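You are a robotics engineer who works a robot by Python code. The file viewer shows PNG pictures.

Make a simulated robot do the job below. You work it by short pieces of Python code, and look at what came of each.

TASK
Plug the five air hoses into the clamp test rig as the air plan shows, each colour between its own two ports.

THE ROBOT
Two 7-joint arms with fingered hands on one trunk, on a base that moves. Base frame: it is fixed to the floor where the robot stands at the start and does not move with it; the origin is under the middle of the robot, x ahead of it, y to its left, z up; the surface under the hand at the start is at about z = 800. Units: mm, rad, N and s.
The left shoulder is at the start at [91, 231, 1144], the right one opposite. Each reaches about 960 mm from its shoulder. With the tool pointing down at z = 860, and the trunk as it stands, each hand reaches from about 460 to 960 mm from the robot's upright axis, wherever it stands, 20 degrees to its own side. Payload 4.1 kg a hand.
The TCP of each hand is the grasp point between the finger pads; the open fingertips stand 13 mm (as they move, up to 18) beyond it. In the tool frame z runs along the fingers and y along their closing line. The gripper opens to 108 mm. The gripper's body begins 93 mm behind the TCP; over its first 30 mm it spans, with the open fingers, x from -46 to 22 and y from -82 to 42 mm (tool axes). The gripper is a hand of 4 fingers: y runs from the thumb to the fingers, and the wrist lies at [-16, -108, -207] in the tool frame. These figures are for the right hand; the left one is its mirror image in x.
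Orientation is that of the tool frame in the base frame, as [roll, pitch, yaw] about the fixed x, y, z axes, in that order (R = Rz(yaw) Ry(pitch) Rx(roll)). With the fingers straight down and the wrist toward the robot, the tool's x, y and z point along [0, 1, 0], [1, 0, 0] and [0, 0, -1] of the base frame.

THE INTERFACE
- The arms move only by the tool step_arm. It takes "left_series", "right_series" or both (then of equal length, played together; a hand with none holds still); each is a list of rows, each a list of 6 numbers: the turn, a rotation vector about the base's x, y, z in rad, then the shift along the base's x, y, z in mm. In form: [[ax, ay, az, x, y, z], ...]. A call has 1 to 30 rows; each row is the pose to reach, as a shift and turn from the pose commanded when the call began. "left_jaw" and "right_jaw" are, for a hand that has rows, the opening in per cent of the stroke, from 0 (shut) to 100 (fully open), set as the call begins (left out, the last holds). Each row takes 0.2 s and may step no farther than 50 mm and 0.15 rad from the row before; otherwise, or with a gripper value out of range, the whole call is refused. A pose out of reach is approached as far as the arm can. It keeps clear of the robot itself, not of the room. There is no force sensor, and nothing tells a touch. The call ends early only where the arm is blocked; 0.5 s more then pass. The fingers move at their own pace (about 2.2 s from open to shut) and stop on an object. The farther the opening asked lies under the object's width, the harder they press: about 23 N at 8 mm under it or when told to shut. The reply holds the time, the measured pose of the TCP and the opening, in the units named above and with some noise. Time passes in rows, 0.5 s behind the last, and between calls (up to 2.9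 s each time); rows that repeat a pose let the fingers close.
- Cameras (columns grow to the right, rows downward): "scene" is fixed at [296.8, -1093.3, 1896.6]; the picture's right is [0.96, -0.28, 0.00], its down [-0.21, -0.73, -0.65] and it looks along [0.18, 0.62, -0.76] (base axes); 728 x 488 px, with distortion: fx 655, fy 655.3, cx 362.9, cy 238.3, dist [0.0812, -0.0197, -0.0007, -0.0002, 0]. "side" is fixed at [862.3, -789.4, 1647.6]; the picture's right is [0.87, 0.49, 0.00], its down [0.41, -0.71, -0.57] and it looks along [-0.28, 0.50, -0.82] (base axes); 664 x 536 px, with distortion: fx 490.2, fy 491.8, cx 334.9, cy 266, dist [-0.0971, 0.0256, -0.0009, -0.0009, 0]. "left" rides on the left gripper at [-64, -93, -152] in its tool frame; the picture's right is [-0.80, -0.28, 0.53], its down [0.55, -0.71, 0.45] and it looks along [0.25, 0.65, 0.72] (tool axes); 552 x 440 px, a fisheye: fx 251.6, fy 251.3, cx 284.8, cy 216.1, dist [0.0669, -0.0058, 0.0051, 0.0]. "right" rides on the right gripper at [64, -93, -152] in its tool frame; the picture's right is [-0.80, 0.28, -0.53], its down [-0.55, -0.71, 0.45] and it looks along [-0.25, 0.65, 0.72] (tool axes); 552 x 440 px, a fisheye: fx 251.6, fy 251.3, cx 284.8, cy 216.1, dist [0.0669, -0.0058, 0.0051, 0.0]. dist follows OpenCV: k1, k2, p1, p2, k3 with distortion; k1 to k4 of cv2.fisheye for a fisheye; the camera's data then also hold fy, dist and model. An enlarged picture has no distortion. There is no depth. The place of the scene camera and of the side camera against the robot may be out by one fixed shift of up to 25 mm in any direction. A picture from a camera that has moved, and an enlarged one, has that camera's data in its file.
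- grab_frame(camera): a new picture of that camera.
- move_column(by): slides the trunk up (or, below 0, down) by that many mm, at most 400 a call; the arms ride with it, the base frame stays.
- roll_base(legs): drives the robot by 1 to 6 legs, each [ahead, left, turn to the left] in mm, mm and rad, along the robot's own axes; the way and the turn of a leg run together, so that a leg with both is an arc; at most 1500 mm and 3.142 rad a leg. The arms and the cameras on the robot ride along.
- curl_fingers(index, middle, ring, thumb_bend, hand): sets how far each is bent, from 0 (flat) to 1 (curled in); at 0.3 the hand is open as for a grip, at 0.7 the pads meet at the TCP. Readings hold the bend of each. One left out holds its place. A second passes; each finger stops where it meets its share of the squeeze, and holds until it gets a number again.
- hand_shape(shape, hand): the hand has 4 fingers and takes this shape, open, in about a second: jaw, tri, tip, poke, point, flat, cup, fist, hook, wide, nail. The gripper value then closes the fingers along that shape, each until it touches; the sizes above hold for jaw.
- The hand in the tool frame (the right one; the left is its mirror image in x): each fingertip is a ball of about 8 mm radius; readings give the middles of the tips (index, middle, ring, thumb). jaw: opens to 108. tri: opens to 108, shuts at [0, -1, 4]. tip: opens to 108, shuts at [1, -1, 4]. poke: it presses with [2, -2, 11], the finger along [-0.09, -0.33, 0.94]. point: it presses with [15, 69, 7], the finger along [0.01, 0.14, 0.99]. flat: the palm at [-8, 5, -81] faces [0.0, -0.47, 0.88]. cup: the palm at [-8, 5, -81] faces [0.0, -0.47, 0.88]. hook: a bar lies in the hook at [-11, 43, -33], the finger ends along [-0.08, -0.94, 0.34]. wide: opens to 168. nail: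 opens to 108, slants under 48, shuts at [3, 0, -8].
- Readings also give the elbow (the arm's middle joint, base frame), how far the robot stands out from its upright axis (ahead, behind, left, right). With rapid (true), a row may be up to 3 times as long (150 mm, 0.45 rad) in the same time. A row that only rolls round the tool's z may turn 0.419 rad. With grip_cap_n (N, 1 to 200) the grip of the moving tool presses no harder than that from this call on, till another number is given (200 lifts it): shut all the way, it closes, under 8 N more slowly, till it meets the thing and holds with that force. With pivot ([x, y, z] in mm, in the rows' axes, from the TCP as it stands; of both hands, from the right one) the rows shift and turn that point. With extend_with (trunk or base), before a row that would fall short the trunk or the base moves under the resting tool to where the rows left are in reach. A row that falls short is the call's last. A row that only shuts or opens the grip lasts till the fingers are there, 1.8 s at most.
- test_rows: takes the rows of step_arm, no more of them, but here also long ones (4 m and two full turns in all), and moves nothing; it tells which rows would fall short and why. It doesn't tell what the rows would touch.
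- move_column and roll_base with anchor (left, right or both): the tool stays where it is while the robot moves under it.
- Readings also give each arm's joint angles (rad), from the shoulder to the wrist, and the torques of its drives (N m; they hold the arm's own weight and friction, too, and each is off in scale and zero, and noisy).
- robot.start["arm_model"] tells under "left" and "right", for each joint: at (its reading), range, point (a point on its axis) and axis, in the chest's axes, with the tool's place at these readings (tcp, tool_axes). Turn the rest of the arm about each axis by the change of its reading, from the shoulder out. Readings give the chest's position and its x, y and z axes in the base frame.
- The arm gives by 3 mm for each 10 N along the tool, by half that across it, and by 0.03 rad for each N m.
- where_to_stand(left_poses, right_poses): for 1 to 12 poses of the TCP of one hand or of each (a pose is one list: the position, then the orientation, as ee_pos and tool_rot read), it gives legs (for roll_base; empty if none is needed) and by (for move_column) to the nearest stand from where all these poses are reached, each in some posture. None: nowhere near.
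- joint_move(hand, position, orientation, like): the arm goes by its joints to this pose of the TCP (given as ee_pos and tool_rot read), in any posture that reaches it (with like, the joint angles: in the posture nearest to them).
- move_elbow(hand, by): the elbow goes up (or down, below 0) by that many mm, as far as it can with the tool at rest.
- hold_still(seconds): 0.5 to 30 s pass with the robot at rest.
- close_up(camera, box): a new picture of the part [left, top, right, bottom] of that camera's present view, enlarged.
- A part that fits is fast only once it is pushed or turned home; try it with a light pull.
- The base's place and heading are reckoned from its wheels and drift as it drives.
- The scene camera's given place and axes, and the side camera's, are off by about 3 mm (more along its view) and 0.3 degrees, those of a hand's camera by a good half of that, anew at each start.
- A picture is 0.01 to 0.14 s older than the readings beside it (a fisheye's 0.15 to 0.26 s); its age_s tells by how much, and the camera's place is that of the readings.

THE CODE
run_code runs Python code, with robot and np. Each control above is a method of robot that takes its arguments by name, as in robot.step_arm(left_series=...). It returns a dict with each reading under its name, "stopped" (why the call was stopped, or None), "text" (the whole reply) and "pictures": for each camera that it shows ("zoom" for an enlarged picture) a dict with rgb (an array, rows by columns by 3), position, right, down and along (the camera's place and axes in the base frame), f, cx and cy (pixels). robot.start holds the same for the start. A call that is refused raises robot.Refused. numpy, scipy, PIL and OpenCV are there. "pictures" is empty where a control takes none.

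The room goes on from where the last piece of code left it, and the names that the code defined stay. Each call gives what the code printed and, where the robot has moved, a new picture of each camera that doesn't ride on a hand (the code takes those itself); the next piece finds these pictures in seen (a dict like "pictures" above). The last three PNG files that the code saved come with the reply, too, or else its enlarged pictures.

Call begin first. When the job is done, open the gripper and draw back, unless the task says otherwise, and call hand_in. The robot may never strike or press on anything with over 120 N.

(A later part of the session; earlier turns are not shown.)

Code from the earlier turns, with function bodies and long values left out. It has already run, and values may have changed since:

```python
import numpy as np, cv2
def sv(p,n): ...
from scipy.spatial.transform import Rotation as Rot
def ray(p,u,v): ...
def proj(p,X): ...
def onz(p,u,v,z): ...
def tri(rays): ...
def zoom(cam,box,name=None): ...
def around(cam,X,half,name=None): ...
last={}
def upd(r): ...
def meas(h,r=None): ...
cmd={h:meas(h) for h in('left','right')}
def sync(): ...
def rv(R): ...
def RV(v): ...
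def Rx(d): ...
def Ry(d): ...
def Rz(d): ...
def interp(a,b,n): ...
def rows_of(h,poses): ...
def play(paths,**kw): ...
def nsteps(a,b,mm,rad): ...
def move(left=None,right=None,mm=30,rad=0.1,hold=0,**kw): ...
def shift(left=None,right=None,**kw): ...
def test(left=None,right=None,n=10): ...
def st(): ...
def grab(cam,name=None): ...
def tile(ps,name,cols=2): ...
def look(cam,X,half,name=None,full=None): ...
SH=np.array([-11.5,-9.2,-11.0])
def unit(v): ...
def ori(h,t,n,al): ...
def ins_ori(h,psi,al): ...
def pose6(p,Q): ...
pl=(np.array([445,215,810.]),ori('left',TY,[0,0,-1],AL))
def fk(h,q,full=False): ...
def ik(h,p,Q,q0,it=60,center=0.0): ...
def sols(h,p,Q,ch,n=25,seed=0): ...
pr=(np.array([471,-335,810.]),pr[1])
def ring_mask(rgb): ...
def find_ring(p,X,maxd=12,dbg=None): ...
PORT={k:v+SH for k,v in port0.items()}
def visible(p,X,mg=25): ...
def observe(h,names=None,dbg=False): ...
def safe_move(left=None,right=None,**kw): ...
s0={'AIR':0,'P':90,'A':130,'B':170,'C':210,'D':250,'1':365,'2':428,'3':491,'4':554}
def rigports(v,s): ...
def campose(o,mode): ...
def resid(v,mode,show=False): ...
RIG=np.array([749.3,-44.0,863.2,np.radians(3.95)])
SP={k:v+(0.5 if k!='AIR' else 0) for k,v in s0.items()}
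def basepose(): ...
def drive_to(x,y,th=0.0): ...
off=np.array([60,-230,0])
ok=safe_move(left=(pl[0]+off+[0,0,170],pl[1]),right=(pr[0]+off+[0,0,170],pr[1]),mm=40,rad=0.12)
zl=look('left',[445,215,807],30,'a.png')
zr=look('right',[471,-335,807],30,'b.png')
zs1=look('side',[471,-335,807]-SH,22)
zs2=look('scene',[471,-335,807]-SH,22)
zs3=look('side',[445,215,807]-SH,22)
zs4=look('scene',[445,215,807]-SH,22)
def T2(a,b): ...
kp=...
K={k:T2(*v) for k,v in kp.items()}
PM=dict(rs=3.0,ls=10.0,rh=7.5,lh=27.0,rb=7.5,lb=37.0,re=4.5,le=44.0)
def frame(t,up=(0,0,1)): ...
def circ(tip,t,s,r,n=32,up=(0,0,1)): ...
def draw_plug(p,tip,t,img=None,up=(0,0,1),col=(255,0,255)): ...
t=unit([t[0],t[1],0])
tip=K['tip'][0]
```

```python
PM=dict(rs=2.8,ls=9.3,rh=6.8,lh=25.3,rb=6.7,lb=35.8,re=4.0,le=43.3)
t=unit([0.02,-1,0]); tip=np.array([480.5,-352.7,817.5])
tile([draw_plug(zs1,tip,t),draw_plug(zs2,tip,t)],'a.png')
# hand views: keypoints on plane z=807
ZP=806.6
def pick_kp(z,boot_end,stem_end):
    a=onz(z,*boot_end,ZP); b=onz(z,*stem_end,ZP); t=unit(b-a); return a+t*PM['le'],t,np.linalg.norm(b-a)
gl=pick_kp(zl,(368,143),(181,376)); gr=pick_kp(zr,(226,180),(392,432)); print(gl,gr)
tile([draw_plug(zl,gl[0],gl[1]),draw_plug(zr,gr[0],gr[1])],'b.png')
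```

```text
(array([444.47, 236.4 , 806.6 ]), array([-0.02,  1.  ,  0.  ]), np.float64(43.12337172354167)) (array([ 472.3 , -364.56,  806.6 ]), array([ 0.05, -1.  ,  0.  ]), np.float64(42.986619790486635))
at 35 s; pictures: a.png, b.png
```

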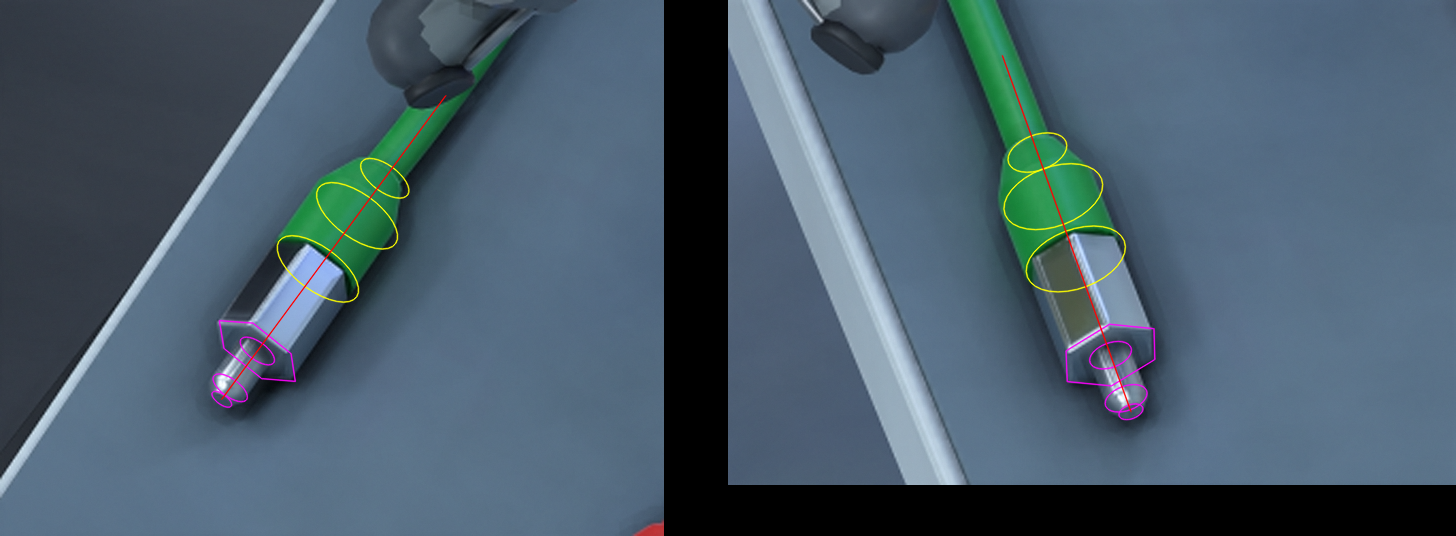

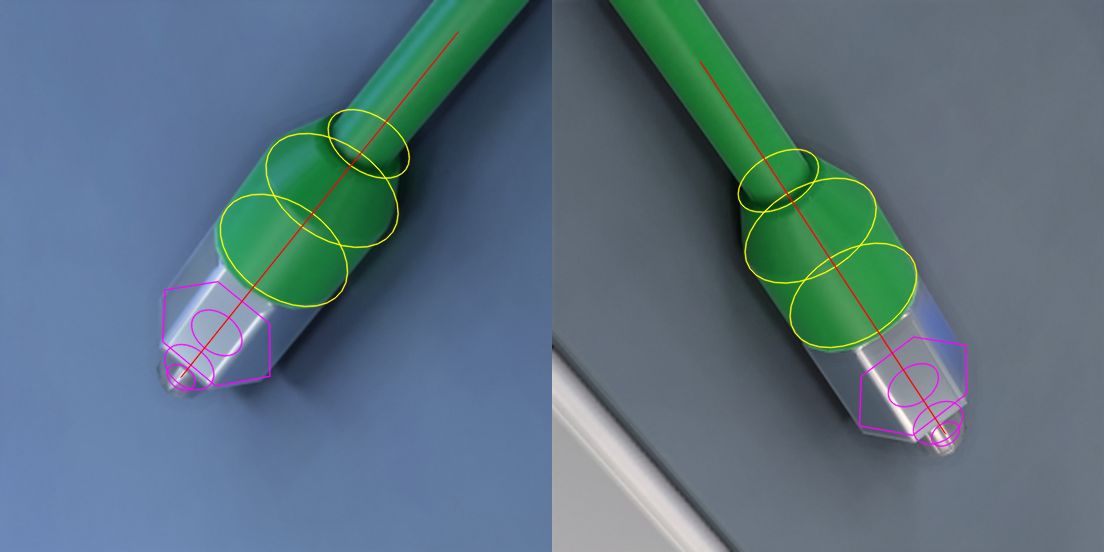

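```python
PIN={'right':np.array([0.3,-0.6,3.6]),'left':np.array([-0.4,-0.5,4.0])}
def pick_pose(h,tip,t,z,s=20.5,al=45):
    Q=ori(h,t,[0,0,-1],al); c=np.array(tip)-unit(t)*s; c[2]=z
    return c-Q@PIN[h],Q
gl=(gl[0],unit([-0.035,1,0])); gr=(gr[0],unit([0.045,-1,0]))
def avg_meas(n=4):
    A={h:[] for h in cmd}
    for i in range(n):
        upd(robot.hold_still(seconds=0.5))
        for h in cmd: A[h].append(meas(h))
    out={}
    for h in cmd:
        out[h]=(np.mean([a[0] for a in A[h]],0),Rot.from_matrix([a[1] for a in A[h]]).mean().as_matrix())
        print(h,'avg err',out[h][0]-cmd[h][0],'sd',np.std([a[0] for a in A[h]],0),'rot',np.degrees(rv(out[h][1]@cmd[h][1].T)))
    return out
avg_meas()
safe_move(left=pick_pose('left',*gl,828),right=pick_pose('right',*gr,828),left_jaw=25,right_jaw=24,mm=15,hold=2)
avg_meas()
zl2=look('left',gl[0]-gl[1]*20+[0,0,8],50); zr2=look('right',gr[0]-gr[1]*20+[0,0,8],50)
tile([draw_plug(zl2,*gl),draw_plug(zr2,*gr)],'a.png')
look('side',gr[0]-SH+[0,80,60],90,'b.png'); look('scene',gr[0]-SH+[0,80,60],90,'c.png')
```

```text
left avg err [ 1.88 -2.1  -2.28] sd [0.04 0.   0.04] rot [-0.04  0.09  0.31]
right avg err [-0.23 -2.1  -2.5 ] sd [0.04 0.   0.  ] rot [-0.05  0.18  0.18]
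left avg err [ 3.33 -2.59 -0.36] sd [0.   0.   0.05] rot [ 0.16 -0.18  0.11]
right avg err [ 0.13 -1.68  0.64] sd [0. 0. 0.] rot [ 0.3   0.12 -0.15]
at 40 s; pictures: scene, side, a.png, b.png, c.png
```

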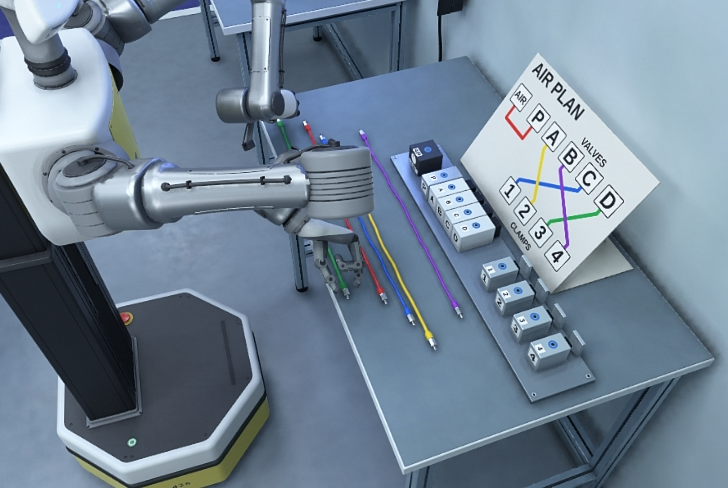

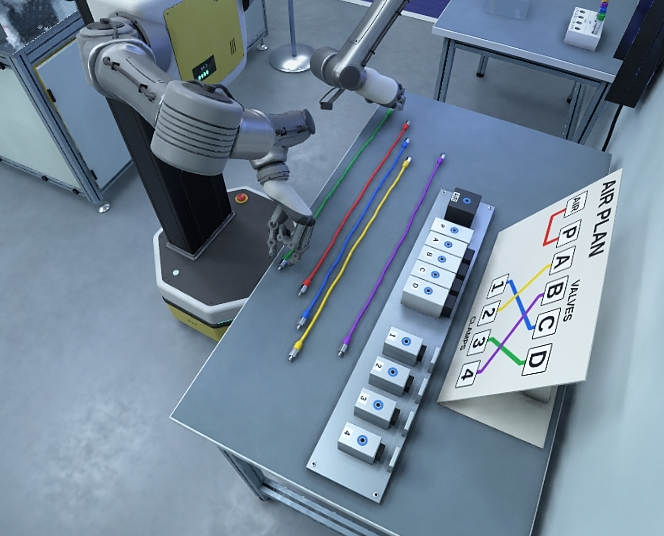

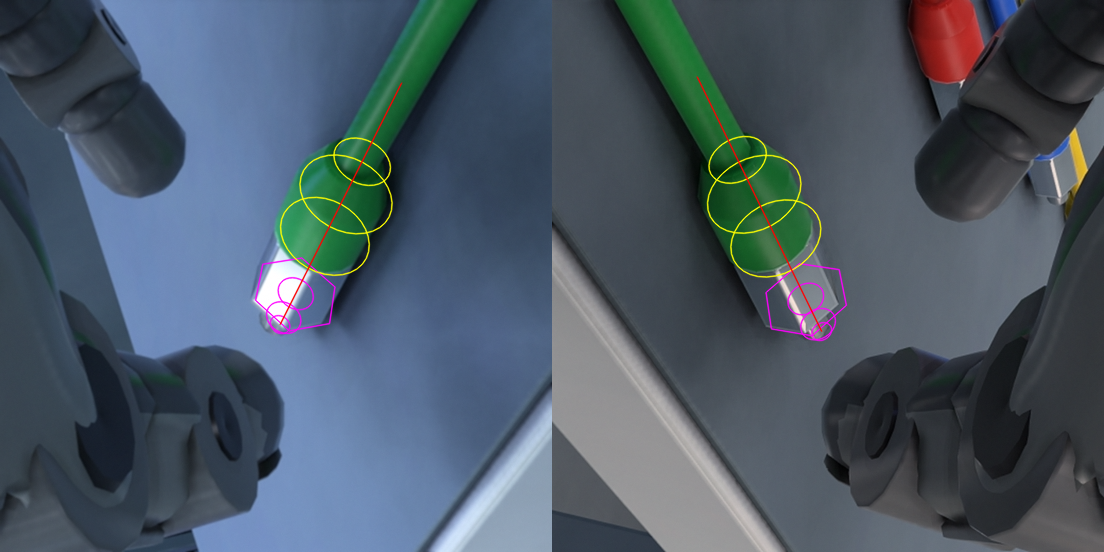

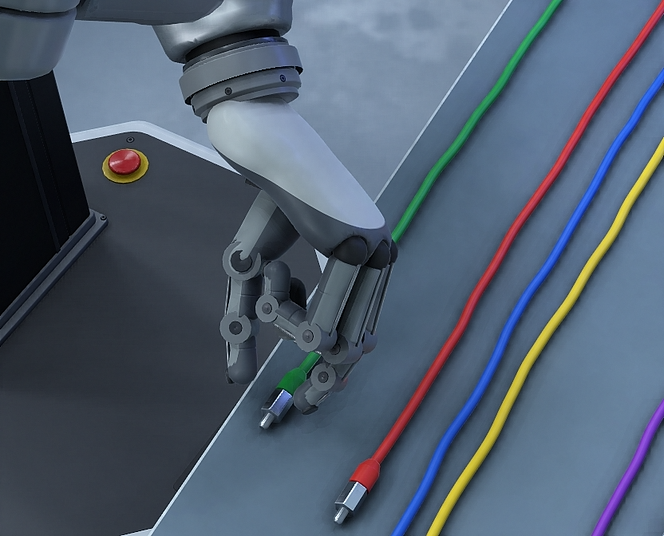

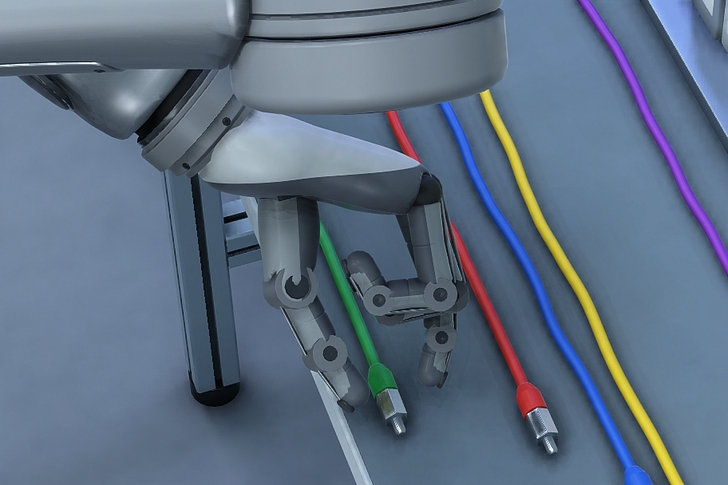

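```python
def rebias(h,d): cmd[h]=(cmd[h][0]+np.array(d,float),cmd[h][1])
rebias('left',[2.3,-2.2,-0.8]); rebias('right',[-0.3,-2.0,-0.5])
def ft(): print('L',last['left_fingertips'][0],last['left_fingertips'][3],last['left_grip_width'],'R',last['right_fingertips'][0],last['right_fingertips'][3],last['right_grip_width'])
def err(): print(' '.join(f"{h[0]} {meas(h)[0]-cmd[h][0]} tq {np.array(last[h+'_joint torques'])}" for h in cmd))
for z in(814,811,809,807.5):
    move(left=pick_pose('left',*gl,z),right=pick_pose('right',*gr,z),mm=5,hold=1); print(z,end=' '); err(); ft()
zl2=look('left',gl[0]-gl[1]*20,40); zr2=look('right',gr[0]-gr[1]*20,40)
tile([zl2,zr2],'a.png')
tile([look('side',gr[0]-SH+[0,20,5],25),look('scene',gr[0]-SH+[0,20,5],25),look('side',gl[0]-SH+[0,-20,5],25),look('scene',gl[0]-SH+[0,-20,5],25)],'b.png')
```

```text
814 l [0.83 0.61 0.39] tq [20.77  5.65  6.16  0.22  0.41  0.81  0.08] r [ 0.13 -0.18 -0.66] tq [21.33  3.84  5.85  3.81  0.    0.96 -0.14]
L [-0.2, 20.3, 4.4] [1.9, -22.0, 3.4] 26.5 R [0.8, 20.5, 4.5] [-0.3, -20.3, 3.2] 22.0
811 l [2.13 0.11 0.19] tq [20.56  6.    6.24  0.77  0.36  0.86  0.12] r [ 0.63 -0.58 -0.66] tq [21.72  4.23  5.98  3.94  0.2   0.95 -0.12]
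L [-0.2, 20.3, 4.4] [1.9, -22.0, 3.4] 26.5 R [0.8, 20.5, 4.5] [-0.3, -20.3, 3.2] 22.0
809 l [ 0.23  1.51 -0.41] tq [20.24  5.94  5.69  0.28  0.38  0.96  0.1 ] r [-0.47 -0.28 -1.26] tq [21.13  3.62  5.59  3.21  0.13  0.93 -0.13]
L [-0.2, 20.3, 4.4] [1.9, -22.0, 3.4] 26.5 R [0.8, 20.5, 4.5] [-0.3, -20.3, 3.2] 22.0
807.5 l [1.13 1.11 0.89] tq [19.21  6.01  5.7   0.48  0.52  0.35  0.16] r [0.53 0.42 0.04] tq [19.79  3.7   5.91  2.78  0.14  0.22 -0.16]
L [-0.1, 20.7, 3.2] [1.9, -22.0, 3.4] 28.0 R [-0.1, 18.9, 3.5] [-0.3, -20.3, 3.2] 24.0
at 43 s; pictures: scene, side, a.png, b.png
```

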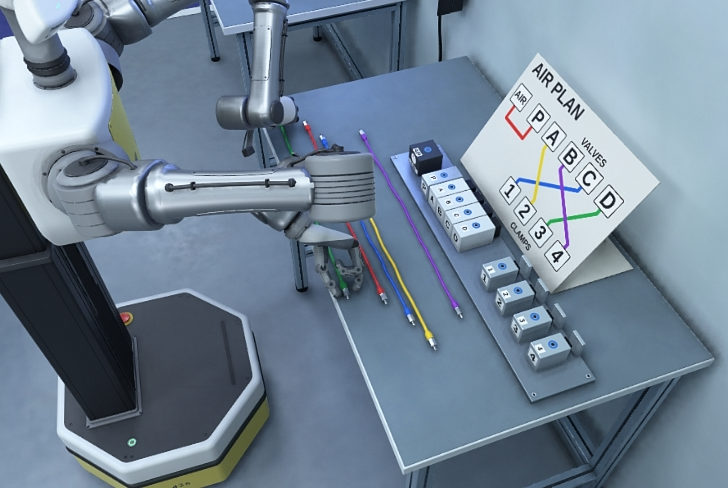

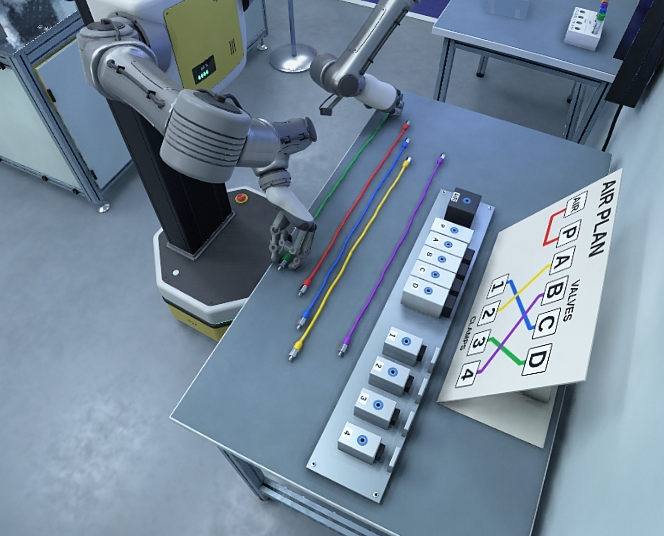

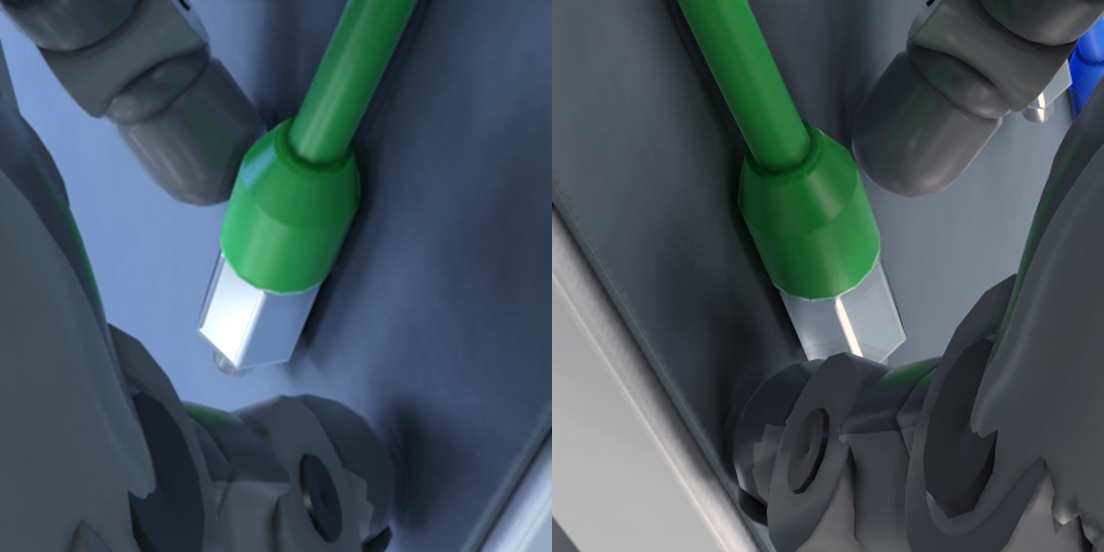

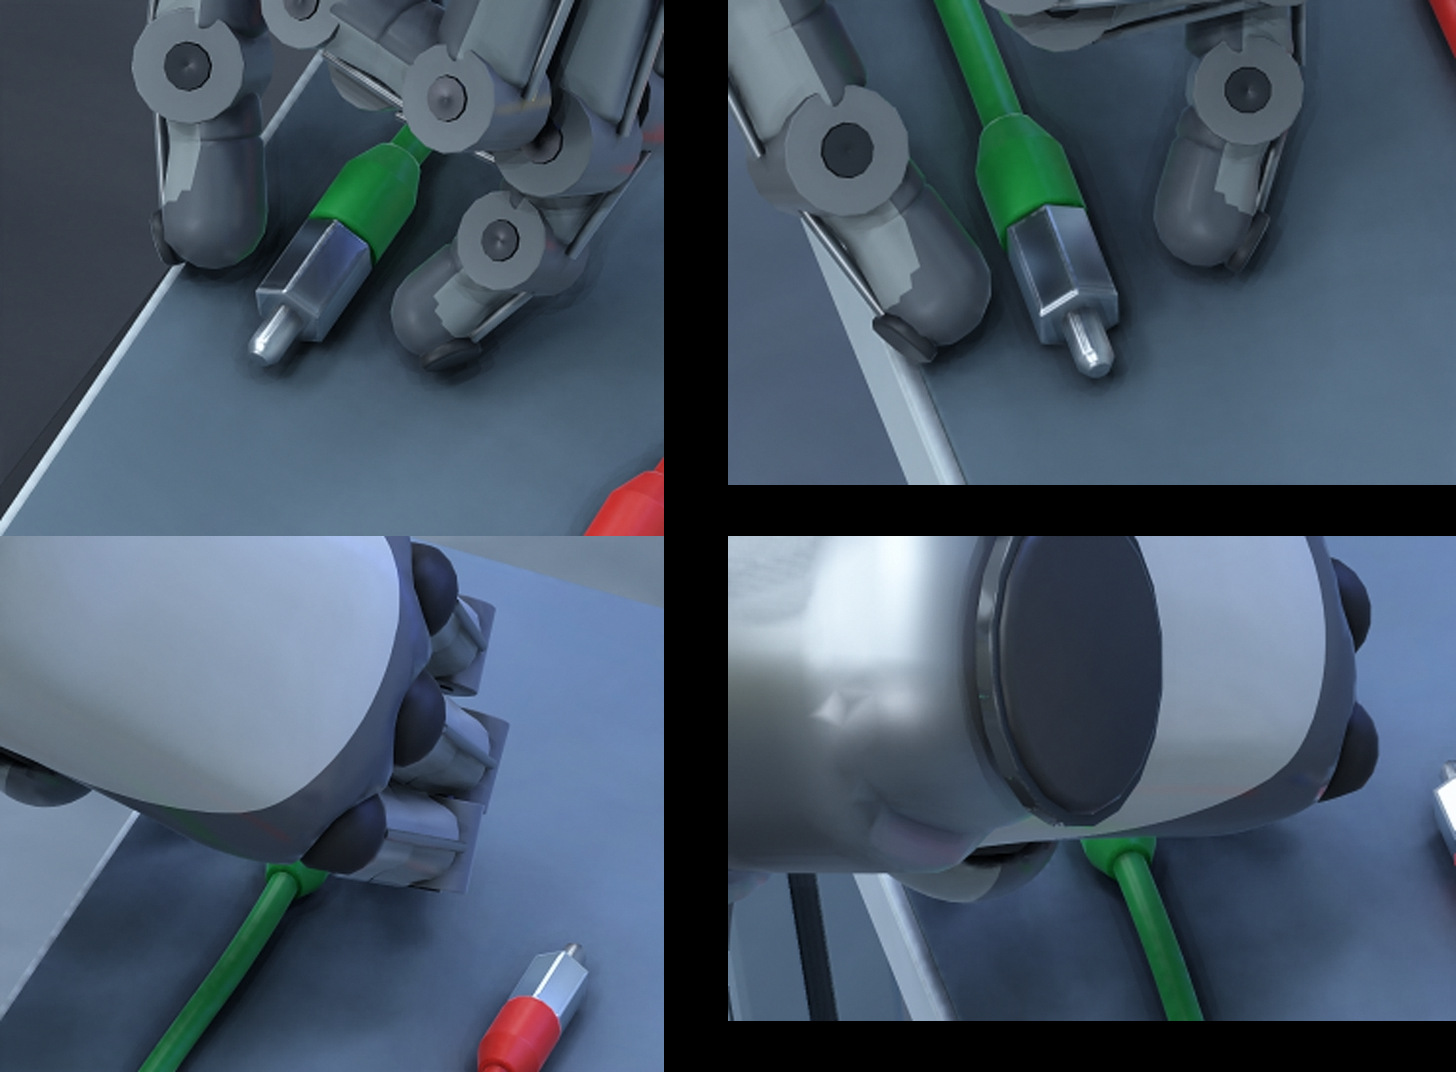

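```python
pL=pick_pose('left',*gl,808.2); pR=pick_pose('right',*gr,808.2)
move(left=(pL[0]+[-0.5,0,0],pL[1]),right=(pR[0]+[-1.2,0,0],pR[1]))
shift(left=[0,0,0],right=[0,0,0],left_jaw=0,right_jaw=0,hold=5); err(); ft()
shift(left=[0,-3,24],right=[0,3,24],mm=6); err(); ft()
zl2=look('left',meas('left')[0],40); zr2=look('right',meas('right')[0],40)
tile([zl2,zr2],'a.png')
tile([look('side',meas('right')[0]-SH,25),look('scene',meas('right')[0]-SH,25)],'b.png')
```

```text
l [ 0.63 -0.59  0.99] tq [17.41  5.25  6.14  0.82  0.34 -0.88  0.32] r [0.53 0.62 2.44] tq [18.54  3.41  5.36  3.49  0.46 -0.56  0.02]
L [-1.2, 7.9, 5.3] [-0.6, -11.3, 2.5] 1.2 R [0.6, 8.8, 3.8] [2.3, -9.6, 2.2] 5.9
l [-0.27  0.01 -0.91] tq [19.96  4.95  6.29  0.2   0.43  0.93  0.07] r [ 0.73  1.12 -1.76] tq [20.43  3.58  5.78  3.14  0.08  0.96 -0.1 ]
L [-2.0, 2.7, 3.6] [-1.7, -3.9, 1.3] 0.3 R [2.4, 3.6, 4.8] [1.3, -5.0, 3.4] 0.2
at 47 s; pictures: scene, side, a.png, b.png
```

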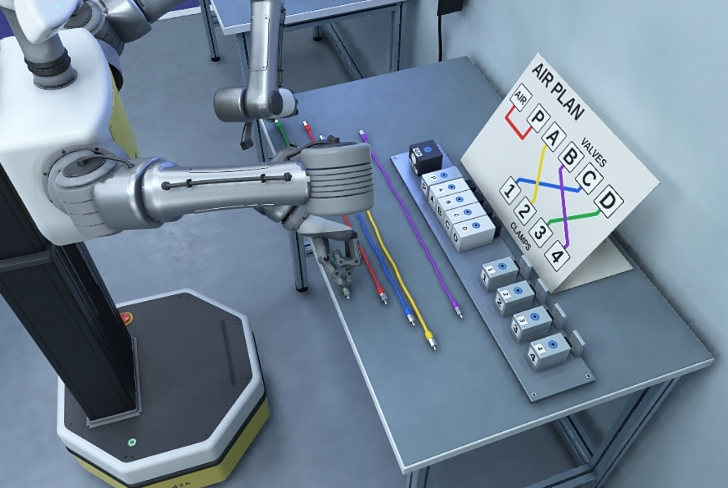

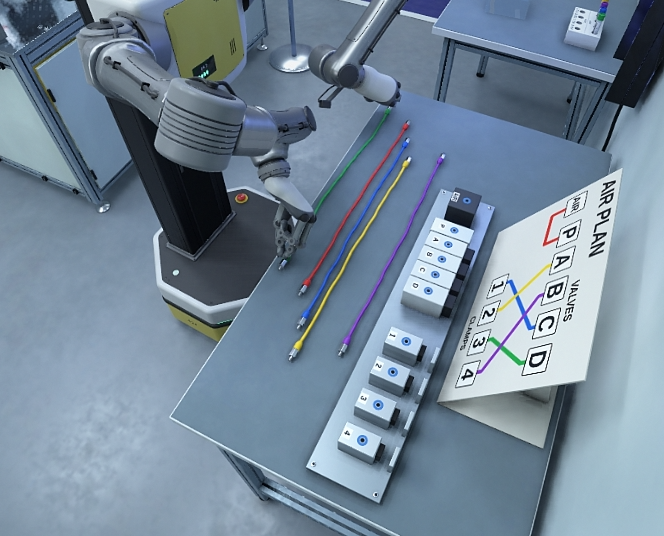

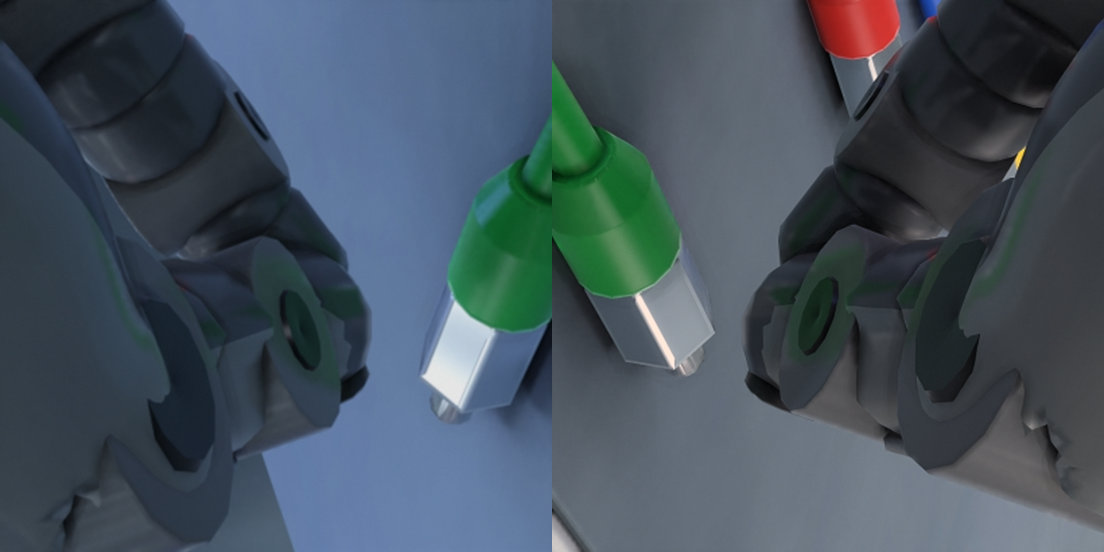

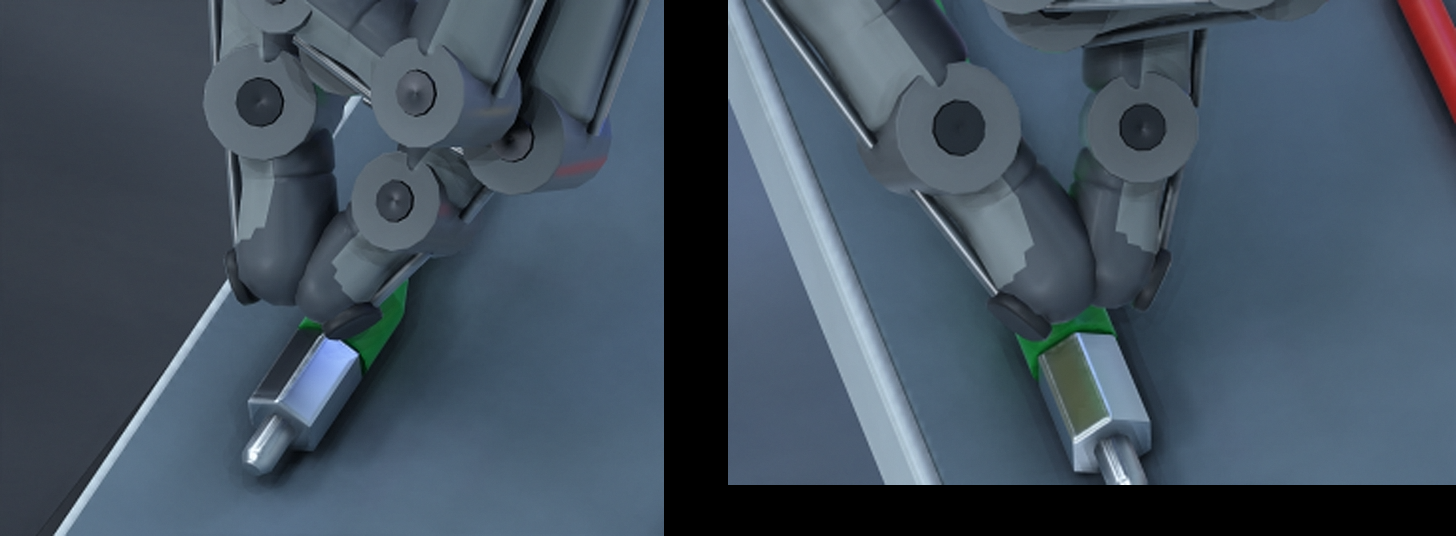

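```python
a=look('side',gr[0]-SH+[0,20,5],25); b=look('scene',gr[0]-SH+[0,20,5],25)
for n,u,v in(('thumb',(214,216),(207,296)),('index',(438,316),(475,220)),('plug tip',(262,354),(369,365)),('vtop_front',(288,293),(351,292)),('vtop_back',(337,221),(320,206))):
    print(n,*tri([ray(a,*u),ray(b,*v)]))
tile([a,b],'a.png')
```

```text
thumb [ 461.35 -336.15  821.25] [0.6311275286804369, 0.6311275286805502]
index [ 500.95 -333.07  819.08] [0.06686321238259763, 0.06686321238273799]
plug tip [ 480.48 -351.88  817.73] [0.04443000099553147, 0.044430000995510706]
vtop_front [ 480.34 -343.35  823.57] [0.03483770615779482, 0.03483770615757138]
vtop_back [ 479.89 -328.6   824.48] [0.06826842522704551, 0.06826842522715039]
at 47 s; pictures: a.png
```

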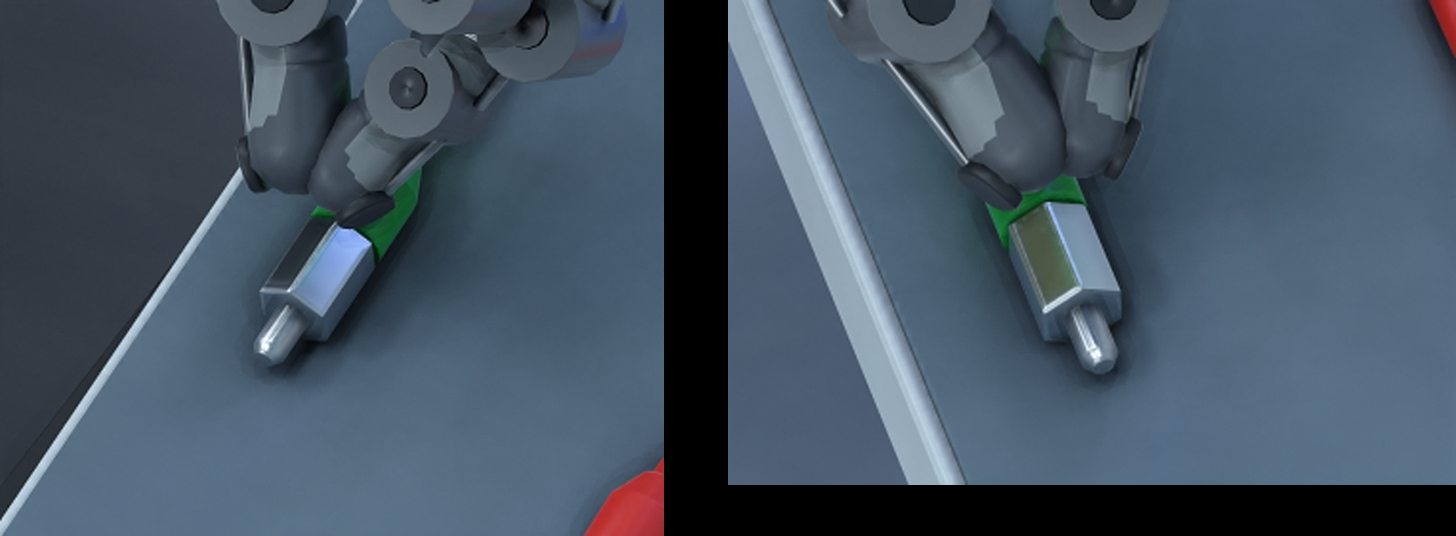

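```python
def pick_pose(h,tip,t,z,s=20.5,al=45,roll=2.5):
    Q=ori(h,t,[0,0,-1],al); ax=np.cross(Q[:,1],[0,0,1]); Q=RV(unit(ax)*np.radians(roll))@Q
    c=np.array(tip)-unit(t)*s; c[2]=z
    return c-Q@PIN[h],Q
shift(left=[0,0,0],right=[0,0,0],left_jaw=22,right_jaw=22,hold=4); ft()
pR=pick_pose('right',*gr,830); print(pR[1][:,1])
move(right=(pR[0]+[-1.2,0,0],pR[1]),mm=8)
for z in(812,809,807.8,806.8):
    pR=pick_pose('right',*gr,z); move(right=(pR[0]+[-1.2,0,0],pR[1]),mm=8,hold=1); print(z,end=' '); err(); ft()
def two(X,half=22): return [look('side',X-SH,half),look('scene',X-SH,half)]
v1=two(gr[0]+[0,20,5])
shift(right=[0,0,0],right_jaw=0,grip_cap_n=5,hold=6); err(); ft()
v2=two(gr[0]+[0,20,5]); tile(v1+v2,'a.png')
```

```text
L [-0.2, 20.0, 5.3] [0.9, -21.5, 3.5] 23.0 R [0.2, 19.2, 3.8] [-1.5, -20.4, 3.0] 22.3
[1.   0.04 0.04]
812 l [-0.07  0.41 -1.01] tq [20.11  5.48  5.83  0.29  0.43  0.93  0.12] r [ 0.35 -0.27 -0.18] tq [20.92  4.27  5.45  3.45  0.09  1.03 -0.2 ]
L [-0.2, 20.0, 5.3] [0.9, -21.5, 3.5] 23.0 R [0.2, 19.2, 3.8] [-1.5, -20.4, 3.0] 22.3
809 l [-0.27  0.51 -0.91] tq [19.91  5.75  5.7   0.02  0.38  0.82  0.05] r [ 0.15 -0.47  0.22] tq [20.25  4.07  5.23  3.04  0.11  0.29 -0.08]
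L [-0.2, 20.0, 5.3] [0.9, -21.5, 3.5] 23.0 R [0.2, 19.2, 3.8] [-1.5, -20.4, 3.0] 22.3
807.8 l [-0.37  0.51 -1.01] tq [19.69  5.72  5.86  0.25  0.42  0.73  0.01] r [ 0.05 -0.47  1.32] tq [19.49  3.09  5.33  3.17  0.21 -0.3   0.01]
L [-0.2, 20.0, 5.3] [0.9, -21.5, 3.5] 23.0 R [0.2, 19.2, 3.8] [-1.5, -20.4, 3.0] 22.5
806.8 l [-0.47  0.51 -0.91] tq [20.04  5.86  6.04  0.4   0.34  0.78  0.03] r [ 0.15 -0.37  2.22] tq [18.19  2.58  5.21  3.48  0.22 -0.97  0.23]
L [-0.2, 20.0, 5.3] [0.9, -21.5, 3.5] 23.0 R [0.2, 19.2, 3.8] [-1.5, -20.4, 3.0] 22.5
l [0.03 0.91 0.99] tq [20.59  6.4   6.24  0.89  0.43  0.9   0.13] r [0.05 1.43 3.32] tq [17.16  2.53  5.23  3.2  -0.22 -0.87  0.22]
L [-0.2, 20.0, 5.3] [0.9, -21.5, 3.5] 23.0 R [1.4, 4.2, 3.4] [-1.0, -17.7, 3.8] 0.0
at 55 s; pictures: scene, side, a.png
```

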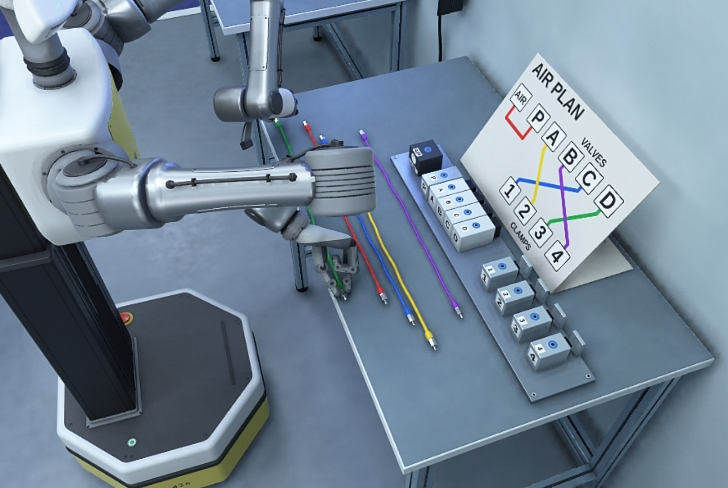

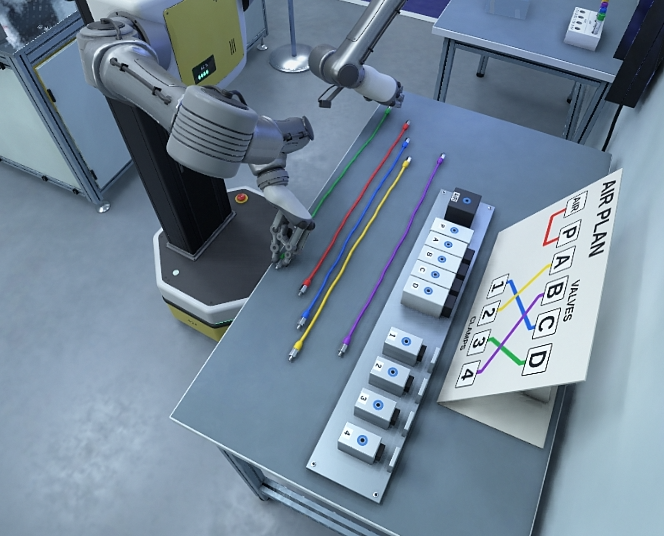

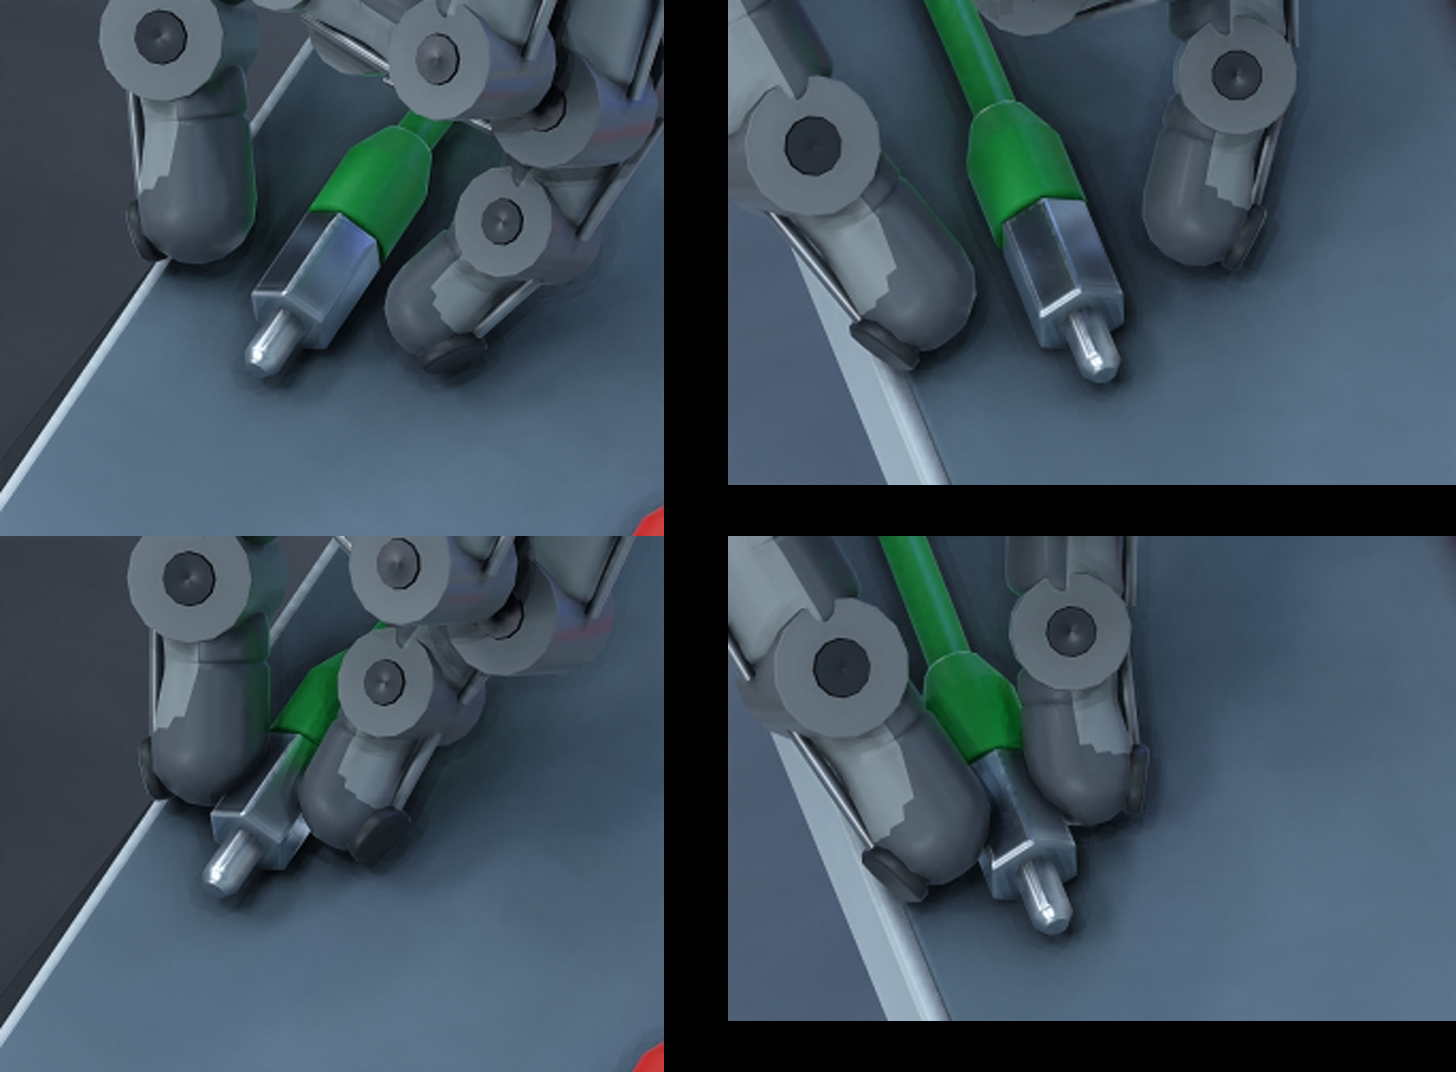

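```python
for V,L_ in((v1,(('thumb',(198,205),(181,290)),('index',(437,313),(467,212)),('tip',(260,366),(374,371)))),(v2,(('thumb',(210,748-536),(197,822-536)),('index',(352,800-536),(346,773-536)),('tip',(218,885-536),(324,922-536))))):
    for n,u,v in L_: print(n,*tri([ray(V[0],*u),ray(V[1],*v)]))
for i in range(4):
    shift(right=[0,0,1.2],hold=1); err(); ft()
v1=two(gr[0]+[0,20,5])
shift(right=[0,0,16],mm=4); err(); ft()
v2=two(gr[0]+[0,20,20]); tile(v1+v2,'a.png')
```

```text
thumb [ 460.1  -334.68  820.85] [0.0018892400300840448, 0.0018892400300886548]
index [ 498.95 -333.01  820.35] [0.3482706854629693, 0.3482706854628558]
tip [ 481.22 -351.49  817.38] [0.029130787929727866, 0.029130787929823283]
thumb [ 462.24 -334.8   820.93] [0.08707361439666579, 0.08707361439647696]
index [ 483.19 -330.83  818.22] [0.19773065102058754, 0.19773065102061654]
tip [ 474.47 -351.89  817.22] [0.04208247868371849, 0.04208247868382228]
l [0.13 0.91 0.89] tq [20.54  6.51  6.51  1.    0.47  0.93  0.11] r [-0.05  1.43  2.22] tq [17.99  2.81  5.03  3.29  0.1  -0.45  0.18]
L [-0.2, 20.0, 5.3] [0.9, -21.5, 3.5] 23.0 R [1.4, 4.2, 3.4] [-1.0, -17.7, 3.8] 0.0
l [0.43 0.81 0.79] tq [20.87  6.73  6.26  0.87  0.49  0.93  0.14] r [-0.05  1.13  1.32] tq [19.47  3.82  4.8   3.9   0.05  0.48 -0.04]
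L [-0.2, 20.0, 5.3] [0.9, -21.5, 3.5] 23.0 R [1.4, 4.2, 3.4] [-1.0, -17.7, 3.8] 0.0
l [0.13 0.71 1.19] tq [19.84  6.12  6.57  0.15  0.43  0.88  0.08] r [-0.95  0.63  0.82] tq [19.99  4.17  5.55  3.37  0.17  0.29 -0.1 ]
L [-0.2, 20.0, 5.3] [0.9, -21.5, 3.5] 23.0 R [2.9, 3.3, 3.7] [0.3, -14.5, 3.2] 0.0
l [0.33 0.61 0.99] tq [20.76  6.38  6.19  0.48  0.48  0.88  0.08] r [-0.75  0.43 -0.88] tq [18.87  3.57  5.34  3.5   0.13  0.43 -0.1 ]
L [-0.2, 20.0, 5.3] [0.9, -21.5, 3.5] 23.0 R [2.2, 1.2, 2.8] [0.6, -12.2, 3.0] 0.0
l [0.33 0.61 0.99] tq [19.86  5.47  5.98  0.57  0.44  0.79  0.07] r [-0.15  0.13 -0.38] tq [20.53  3.32  5.32  3.06  0.16  1.   -0.13]
L [-0.2, 20.0, 5.3] [0.9, -21.5, 3.5] 23.0 R [2.7, -0.6, 2.4] [0.5, -9.4, 3.2] 0.0
at 59 s; pictures: scene, side, a.png
```

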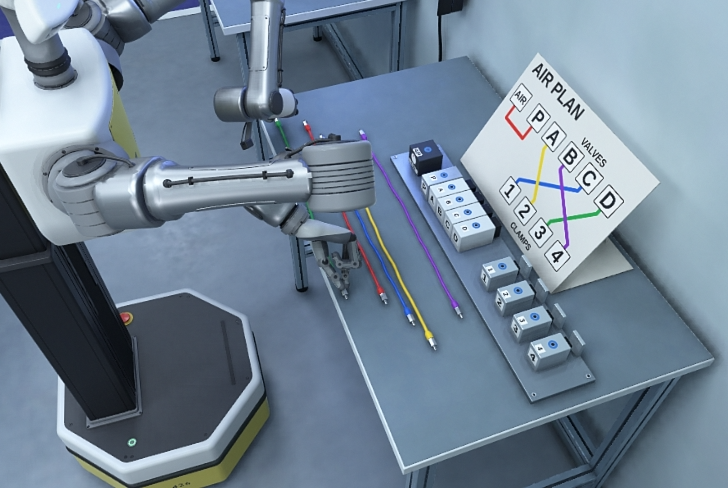

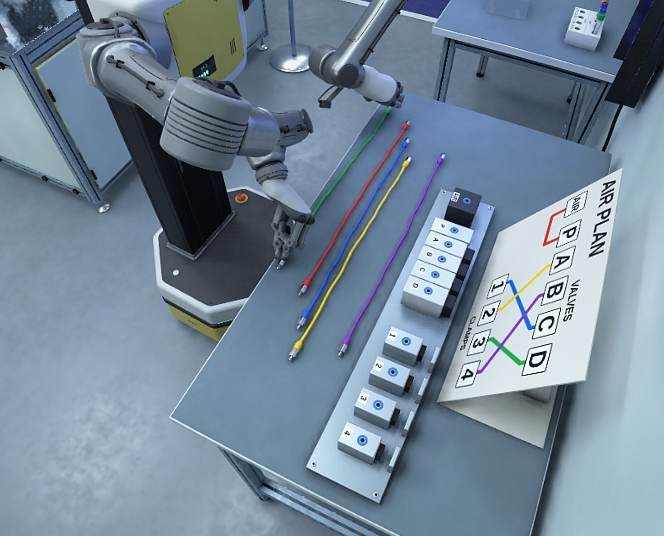

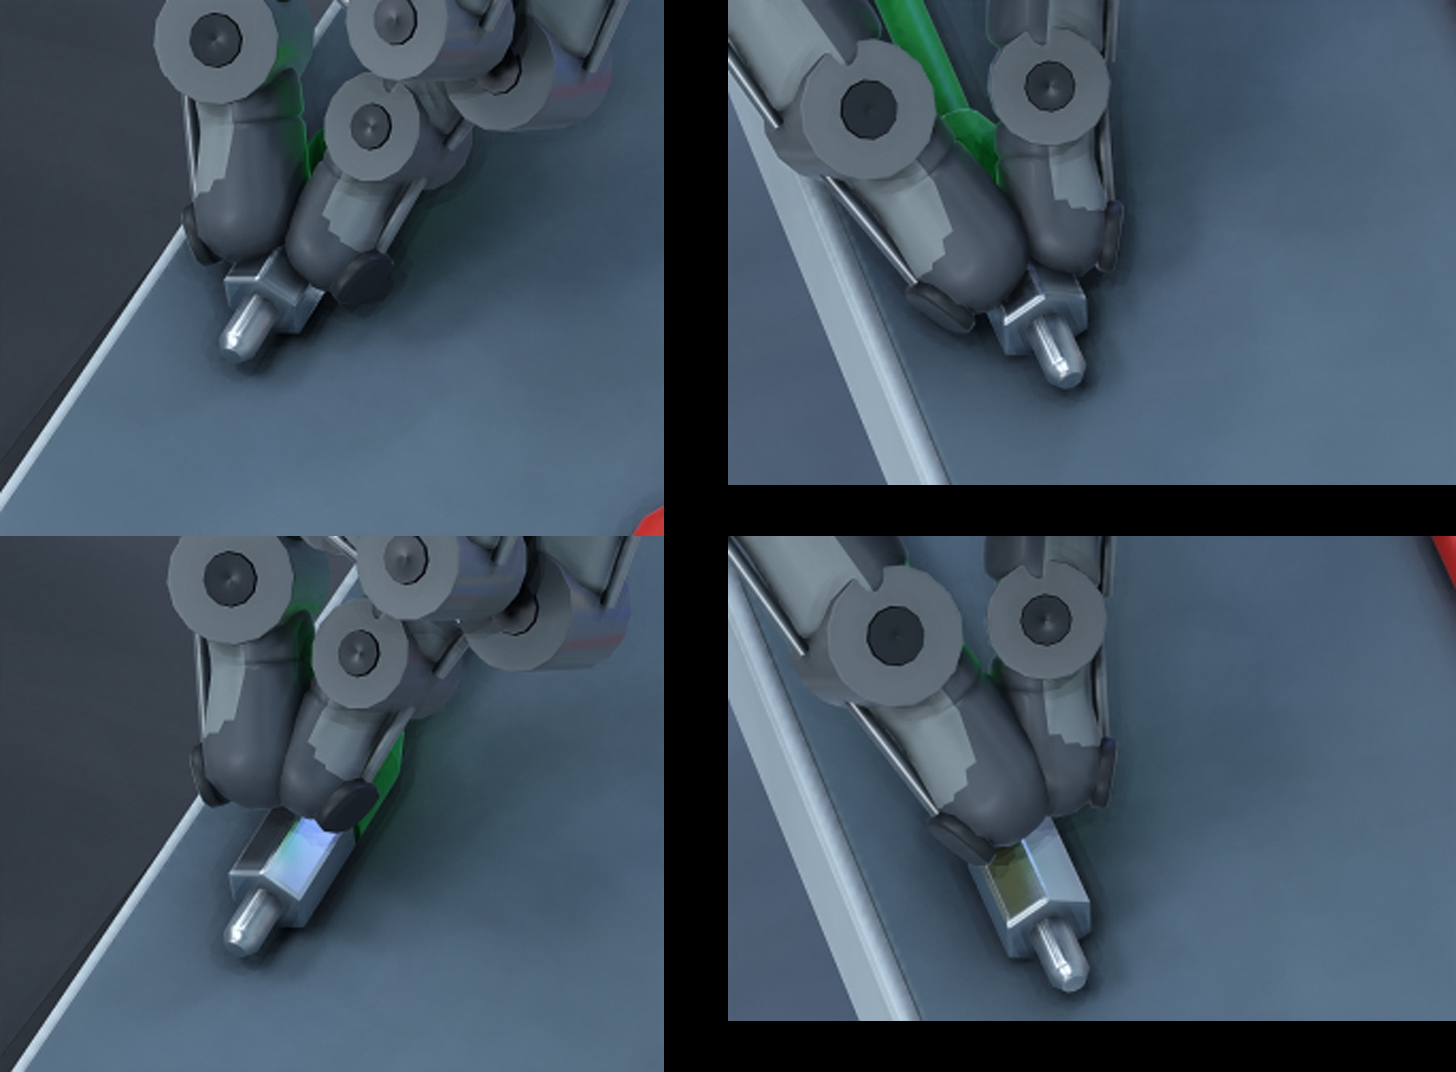

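```python
shift(left=[0,0,60],right=[30,0,90],mm=15)
ims=[]
def tips(h): return np.array(last[h+'_fingertips'])
upd(robot.hand_shape(shape='nail',hand='right')); print(tips('right').tolist())
for j in(44,24,11,0):
    shift(right=[0,0,0],right_jaw=j,grip_cap_n=200,hold=5); print(j,tips('right').tolist(),last['right_grip_width'])
    p,Q=meas('right'); ims.append(look('scene',p+Q@[0,0,-25]-SH,40))
tile(ims,'a.png')
ims=[]
for sh in('tri','jaw'):
    upd(robot.hand_shape(shape=sh,hand='right')); print(sh,tips('right').tolist())
    shift(right=[0,0,0],right_jaw=11,hold=8); print(tips('right').tolist(),last['right_grip_width'])
    p,Q=meas('right'); ims+=two(p+Q@[0,0,-25],40)
tile(ims,'b.png')
```

```text
[[-0.5, 56.2, 3.9], [-8.5, -3.7, -51.0], [-27.2, -7.6, -60.5], [-7.7, -59.4, 3.5]]
44 [[0.2, 31.2, -7.2], [-8.5, -3.7, -51.0], [-26.9, -8.1, -58.7], [-2.0, -32.2, -8.8]] 47.2
24 [[2.3, 20.7, -7.5], [-8.5, -3.7, -51.0], [-27.0, -8.0, -59.8], [-0.3, -21.2, -8.5]] 25.7
11 [[2.4, 12.6, -7.1], [-8.5, -3.7, -51.0], [-27.0, -8.0, -59.8], [0.6, -14.2, -9.2]] 10.4
0 [[4.3, 4.0, -8.4], [-9.2, -4.3, -61.7], [-27.2, -6.1, -70.3], [3.2, -5.1, -9.7]] 0.0
tri [[7.5, 54.9, 4.4], [-10.0, 57.0, 4.9], [-26.8, -8.2, -61.1], [-7.3, -57.8, 3.3]]
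[[8.9, 13.3, 5.6], [-9.9, 13.5, 3.8], [-26.2, -7.2, -59.5], [0.1, -13.5, 2.4]] 9.9
jaw [[9.1, 61.2, 4.1], [-9.0, 56.9, 6.3], [-27.8, 51.6, 1.9], [-6.7, -60.3, 1.6]]
[[8.1, 13.1, 3.3], [-10.2, 14.7, 4.5], [-27.1, 13.7, 1.3], [-0.4, -13.7, 3.3]] 12.0
at 79 s; pictures: scene, side, a.png, b.png
```

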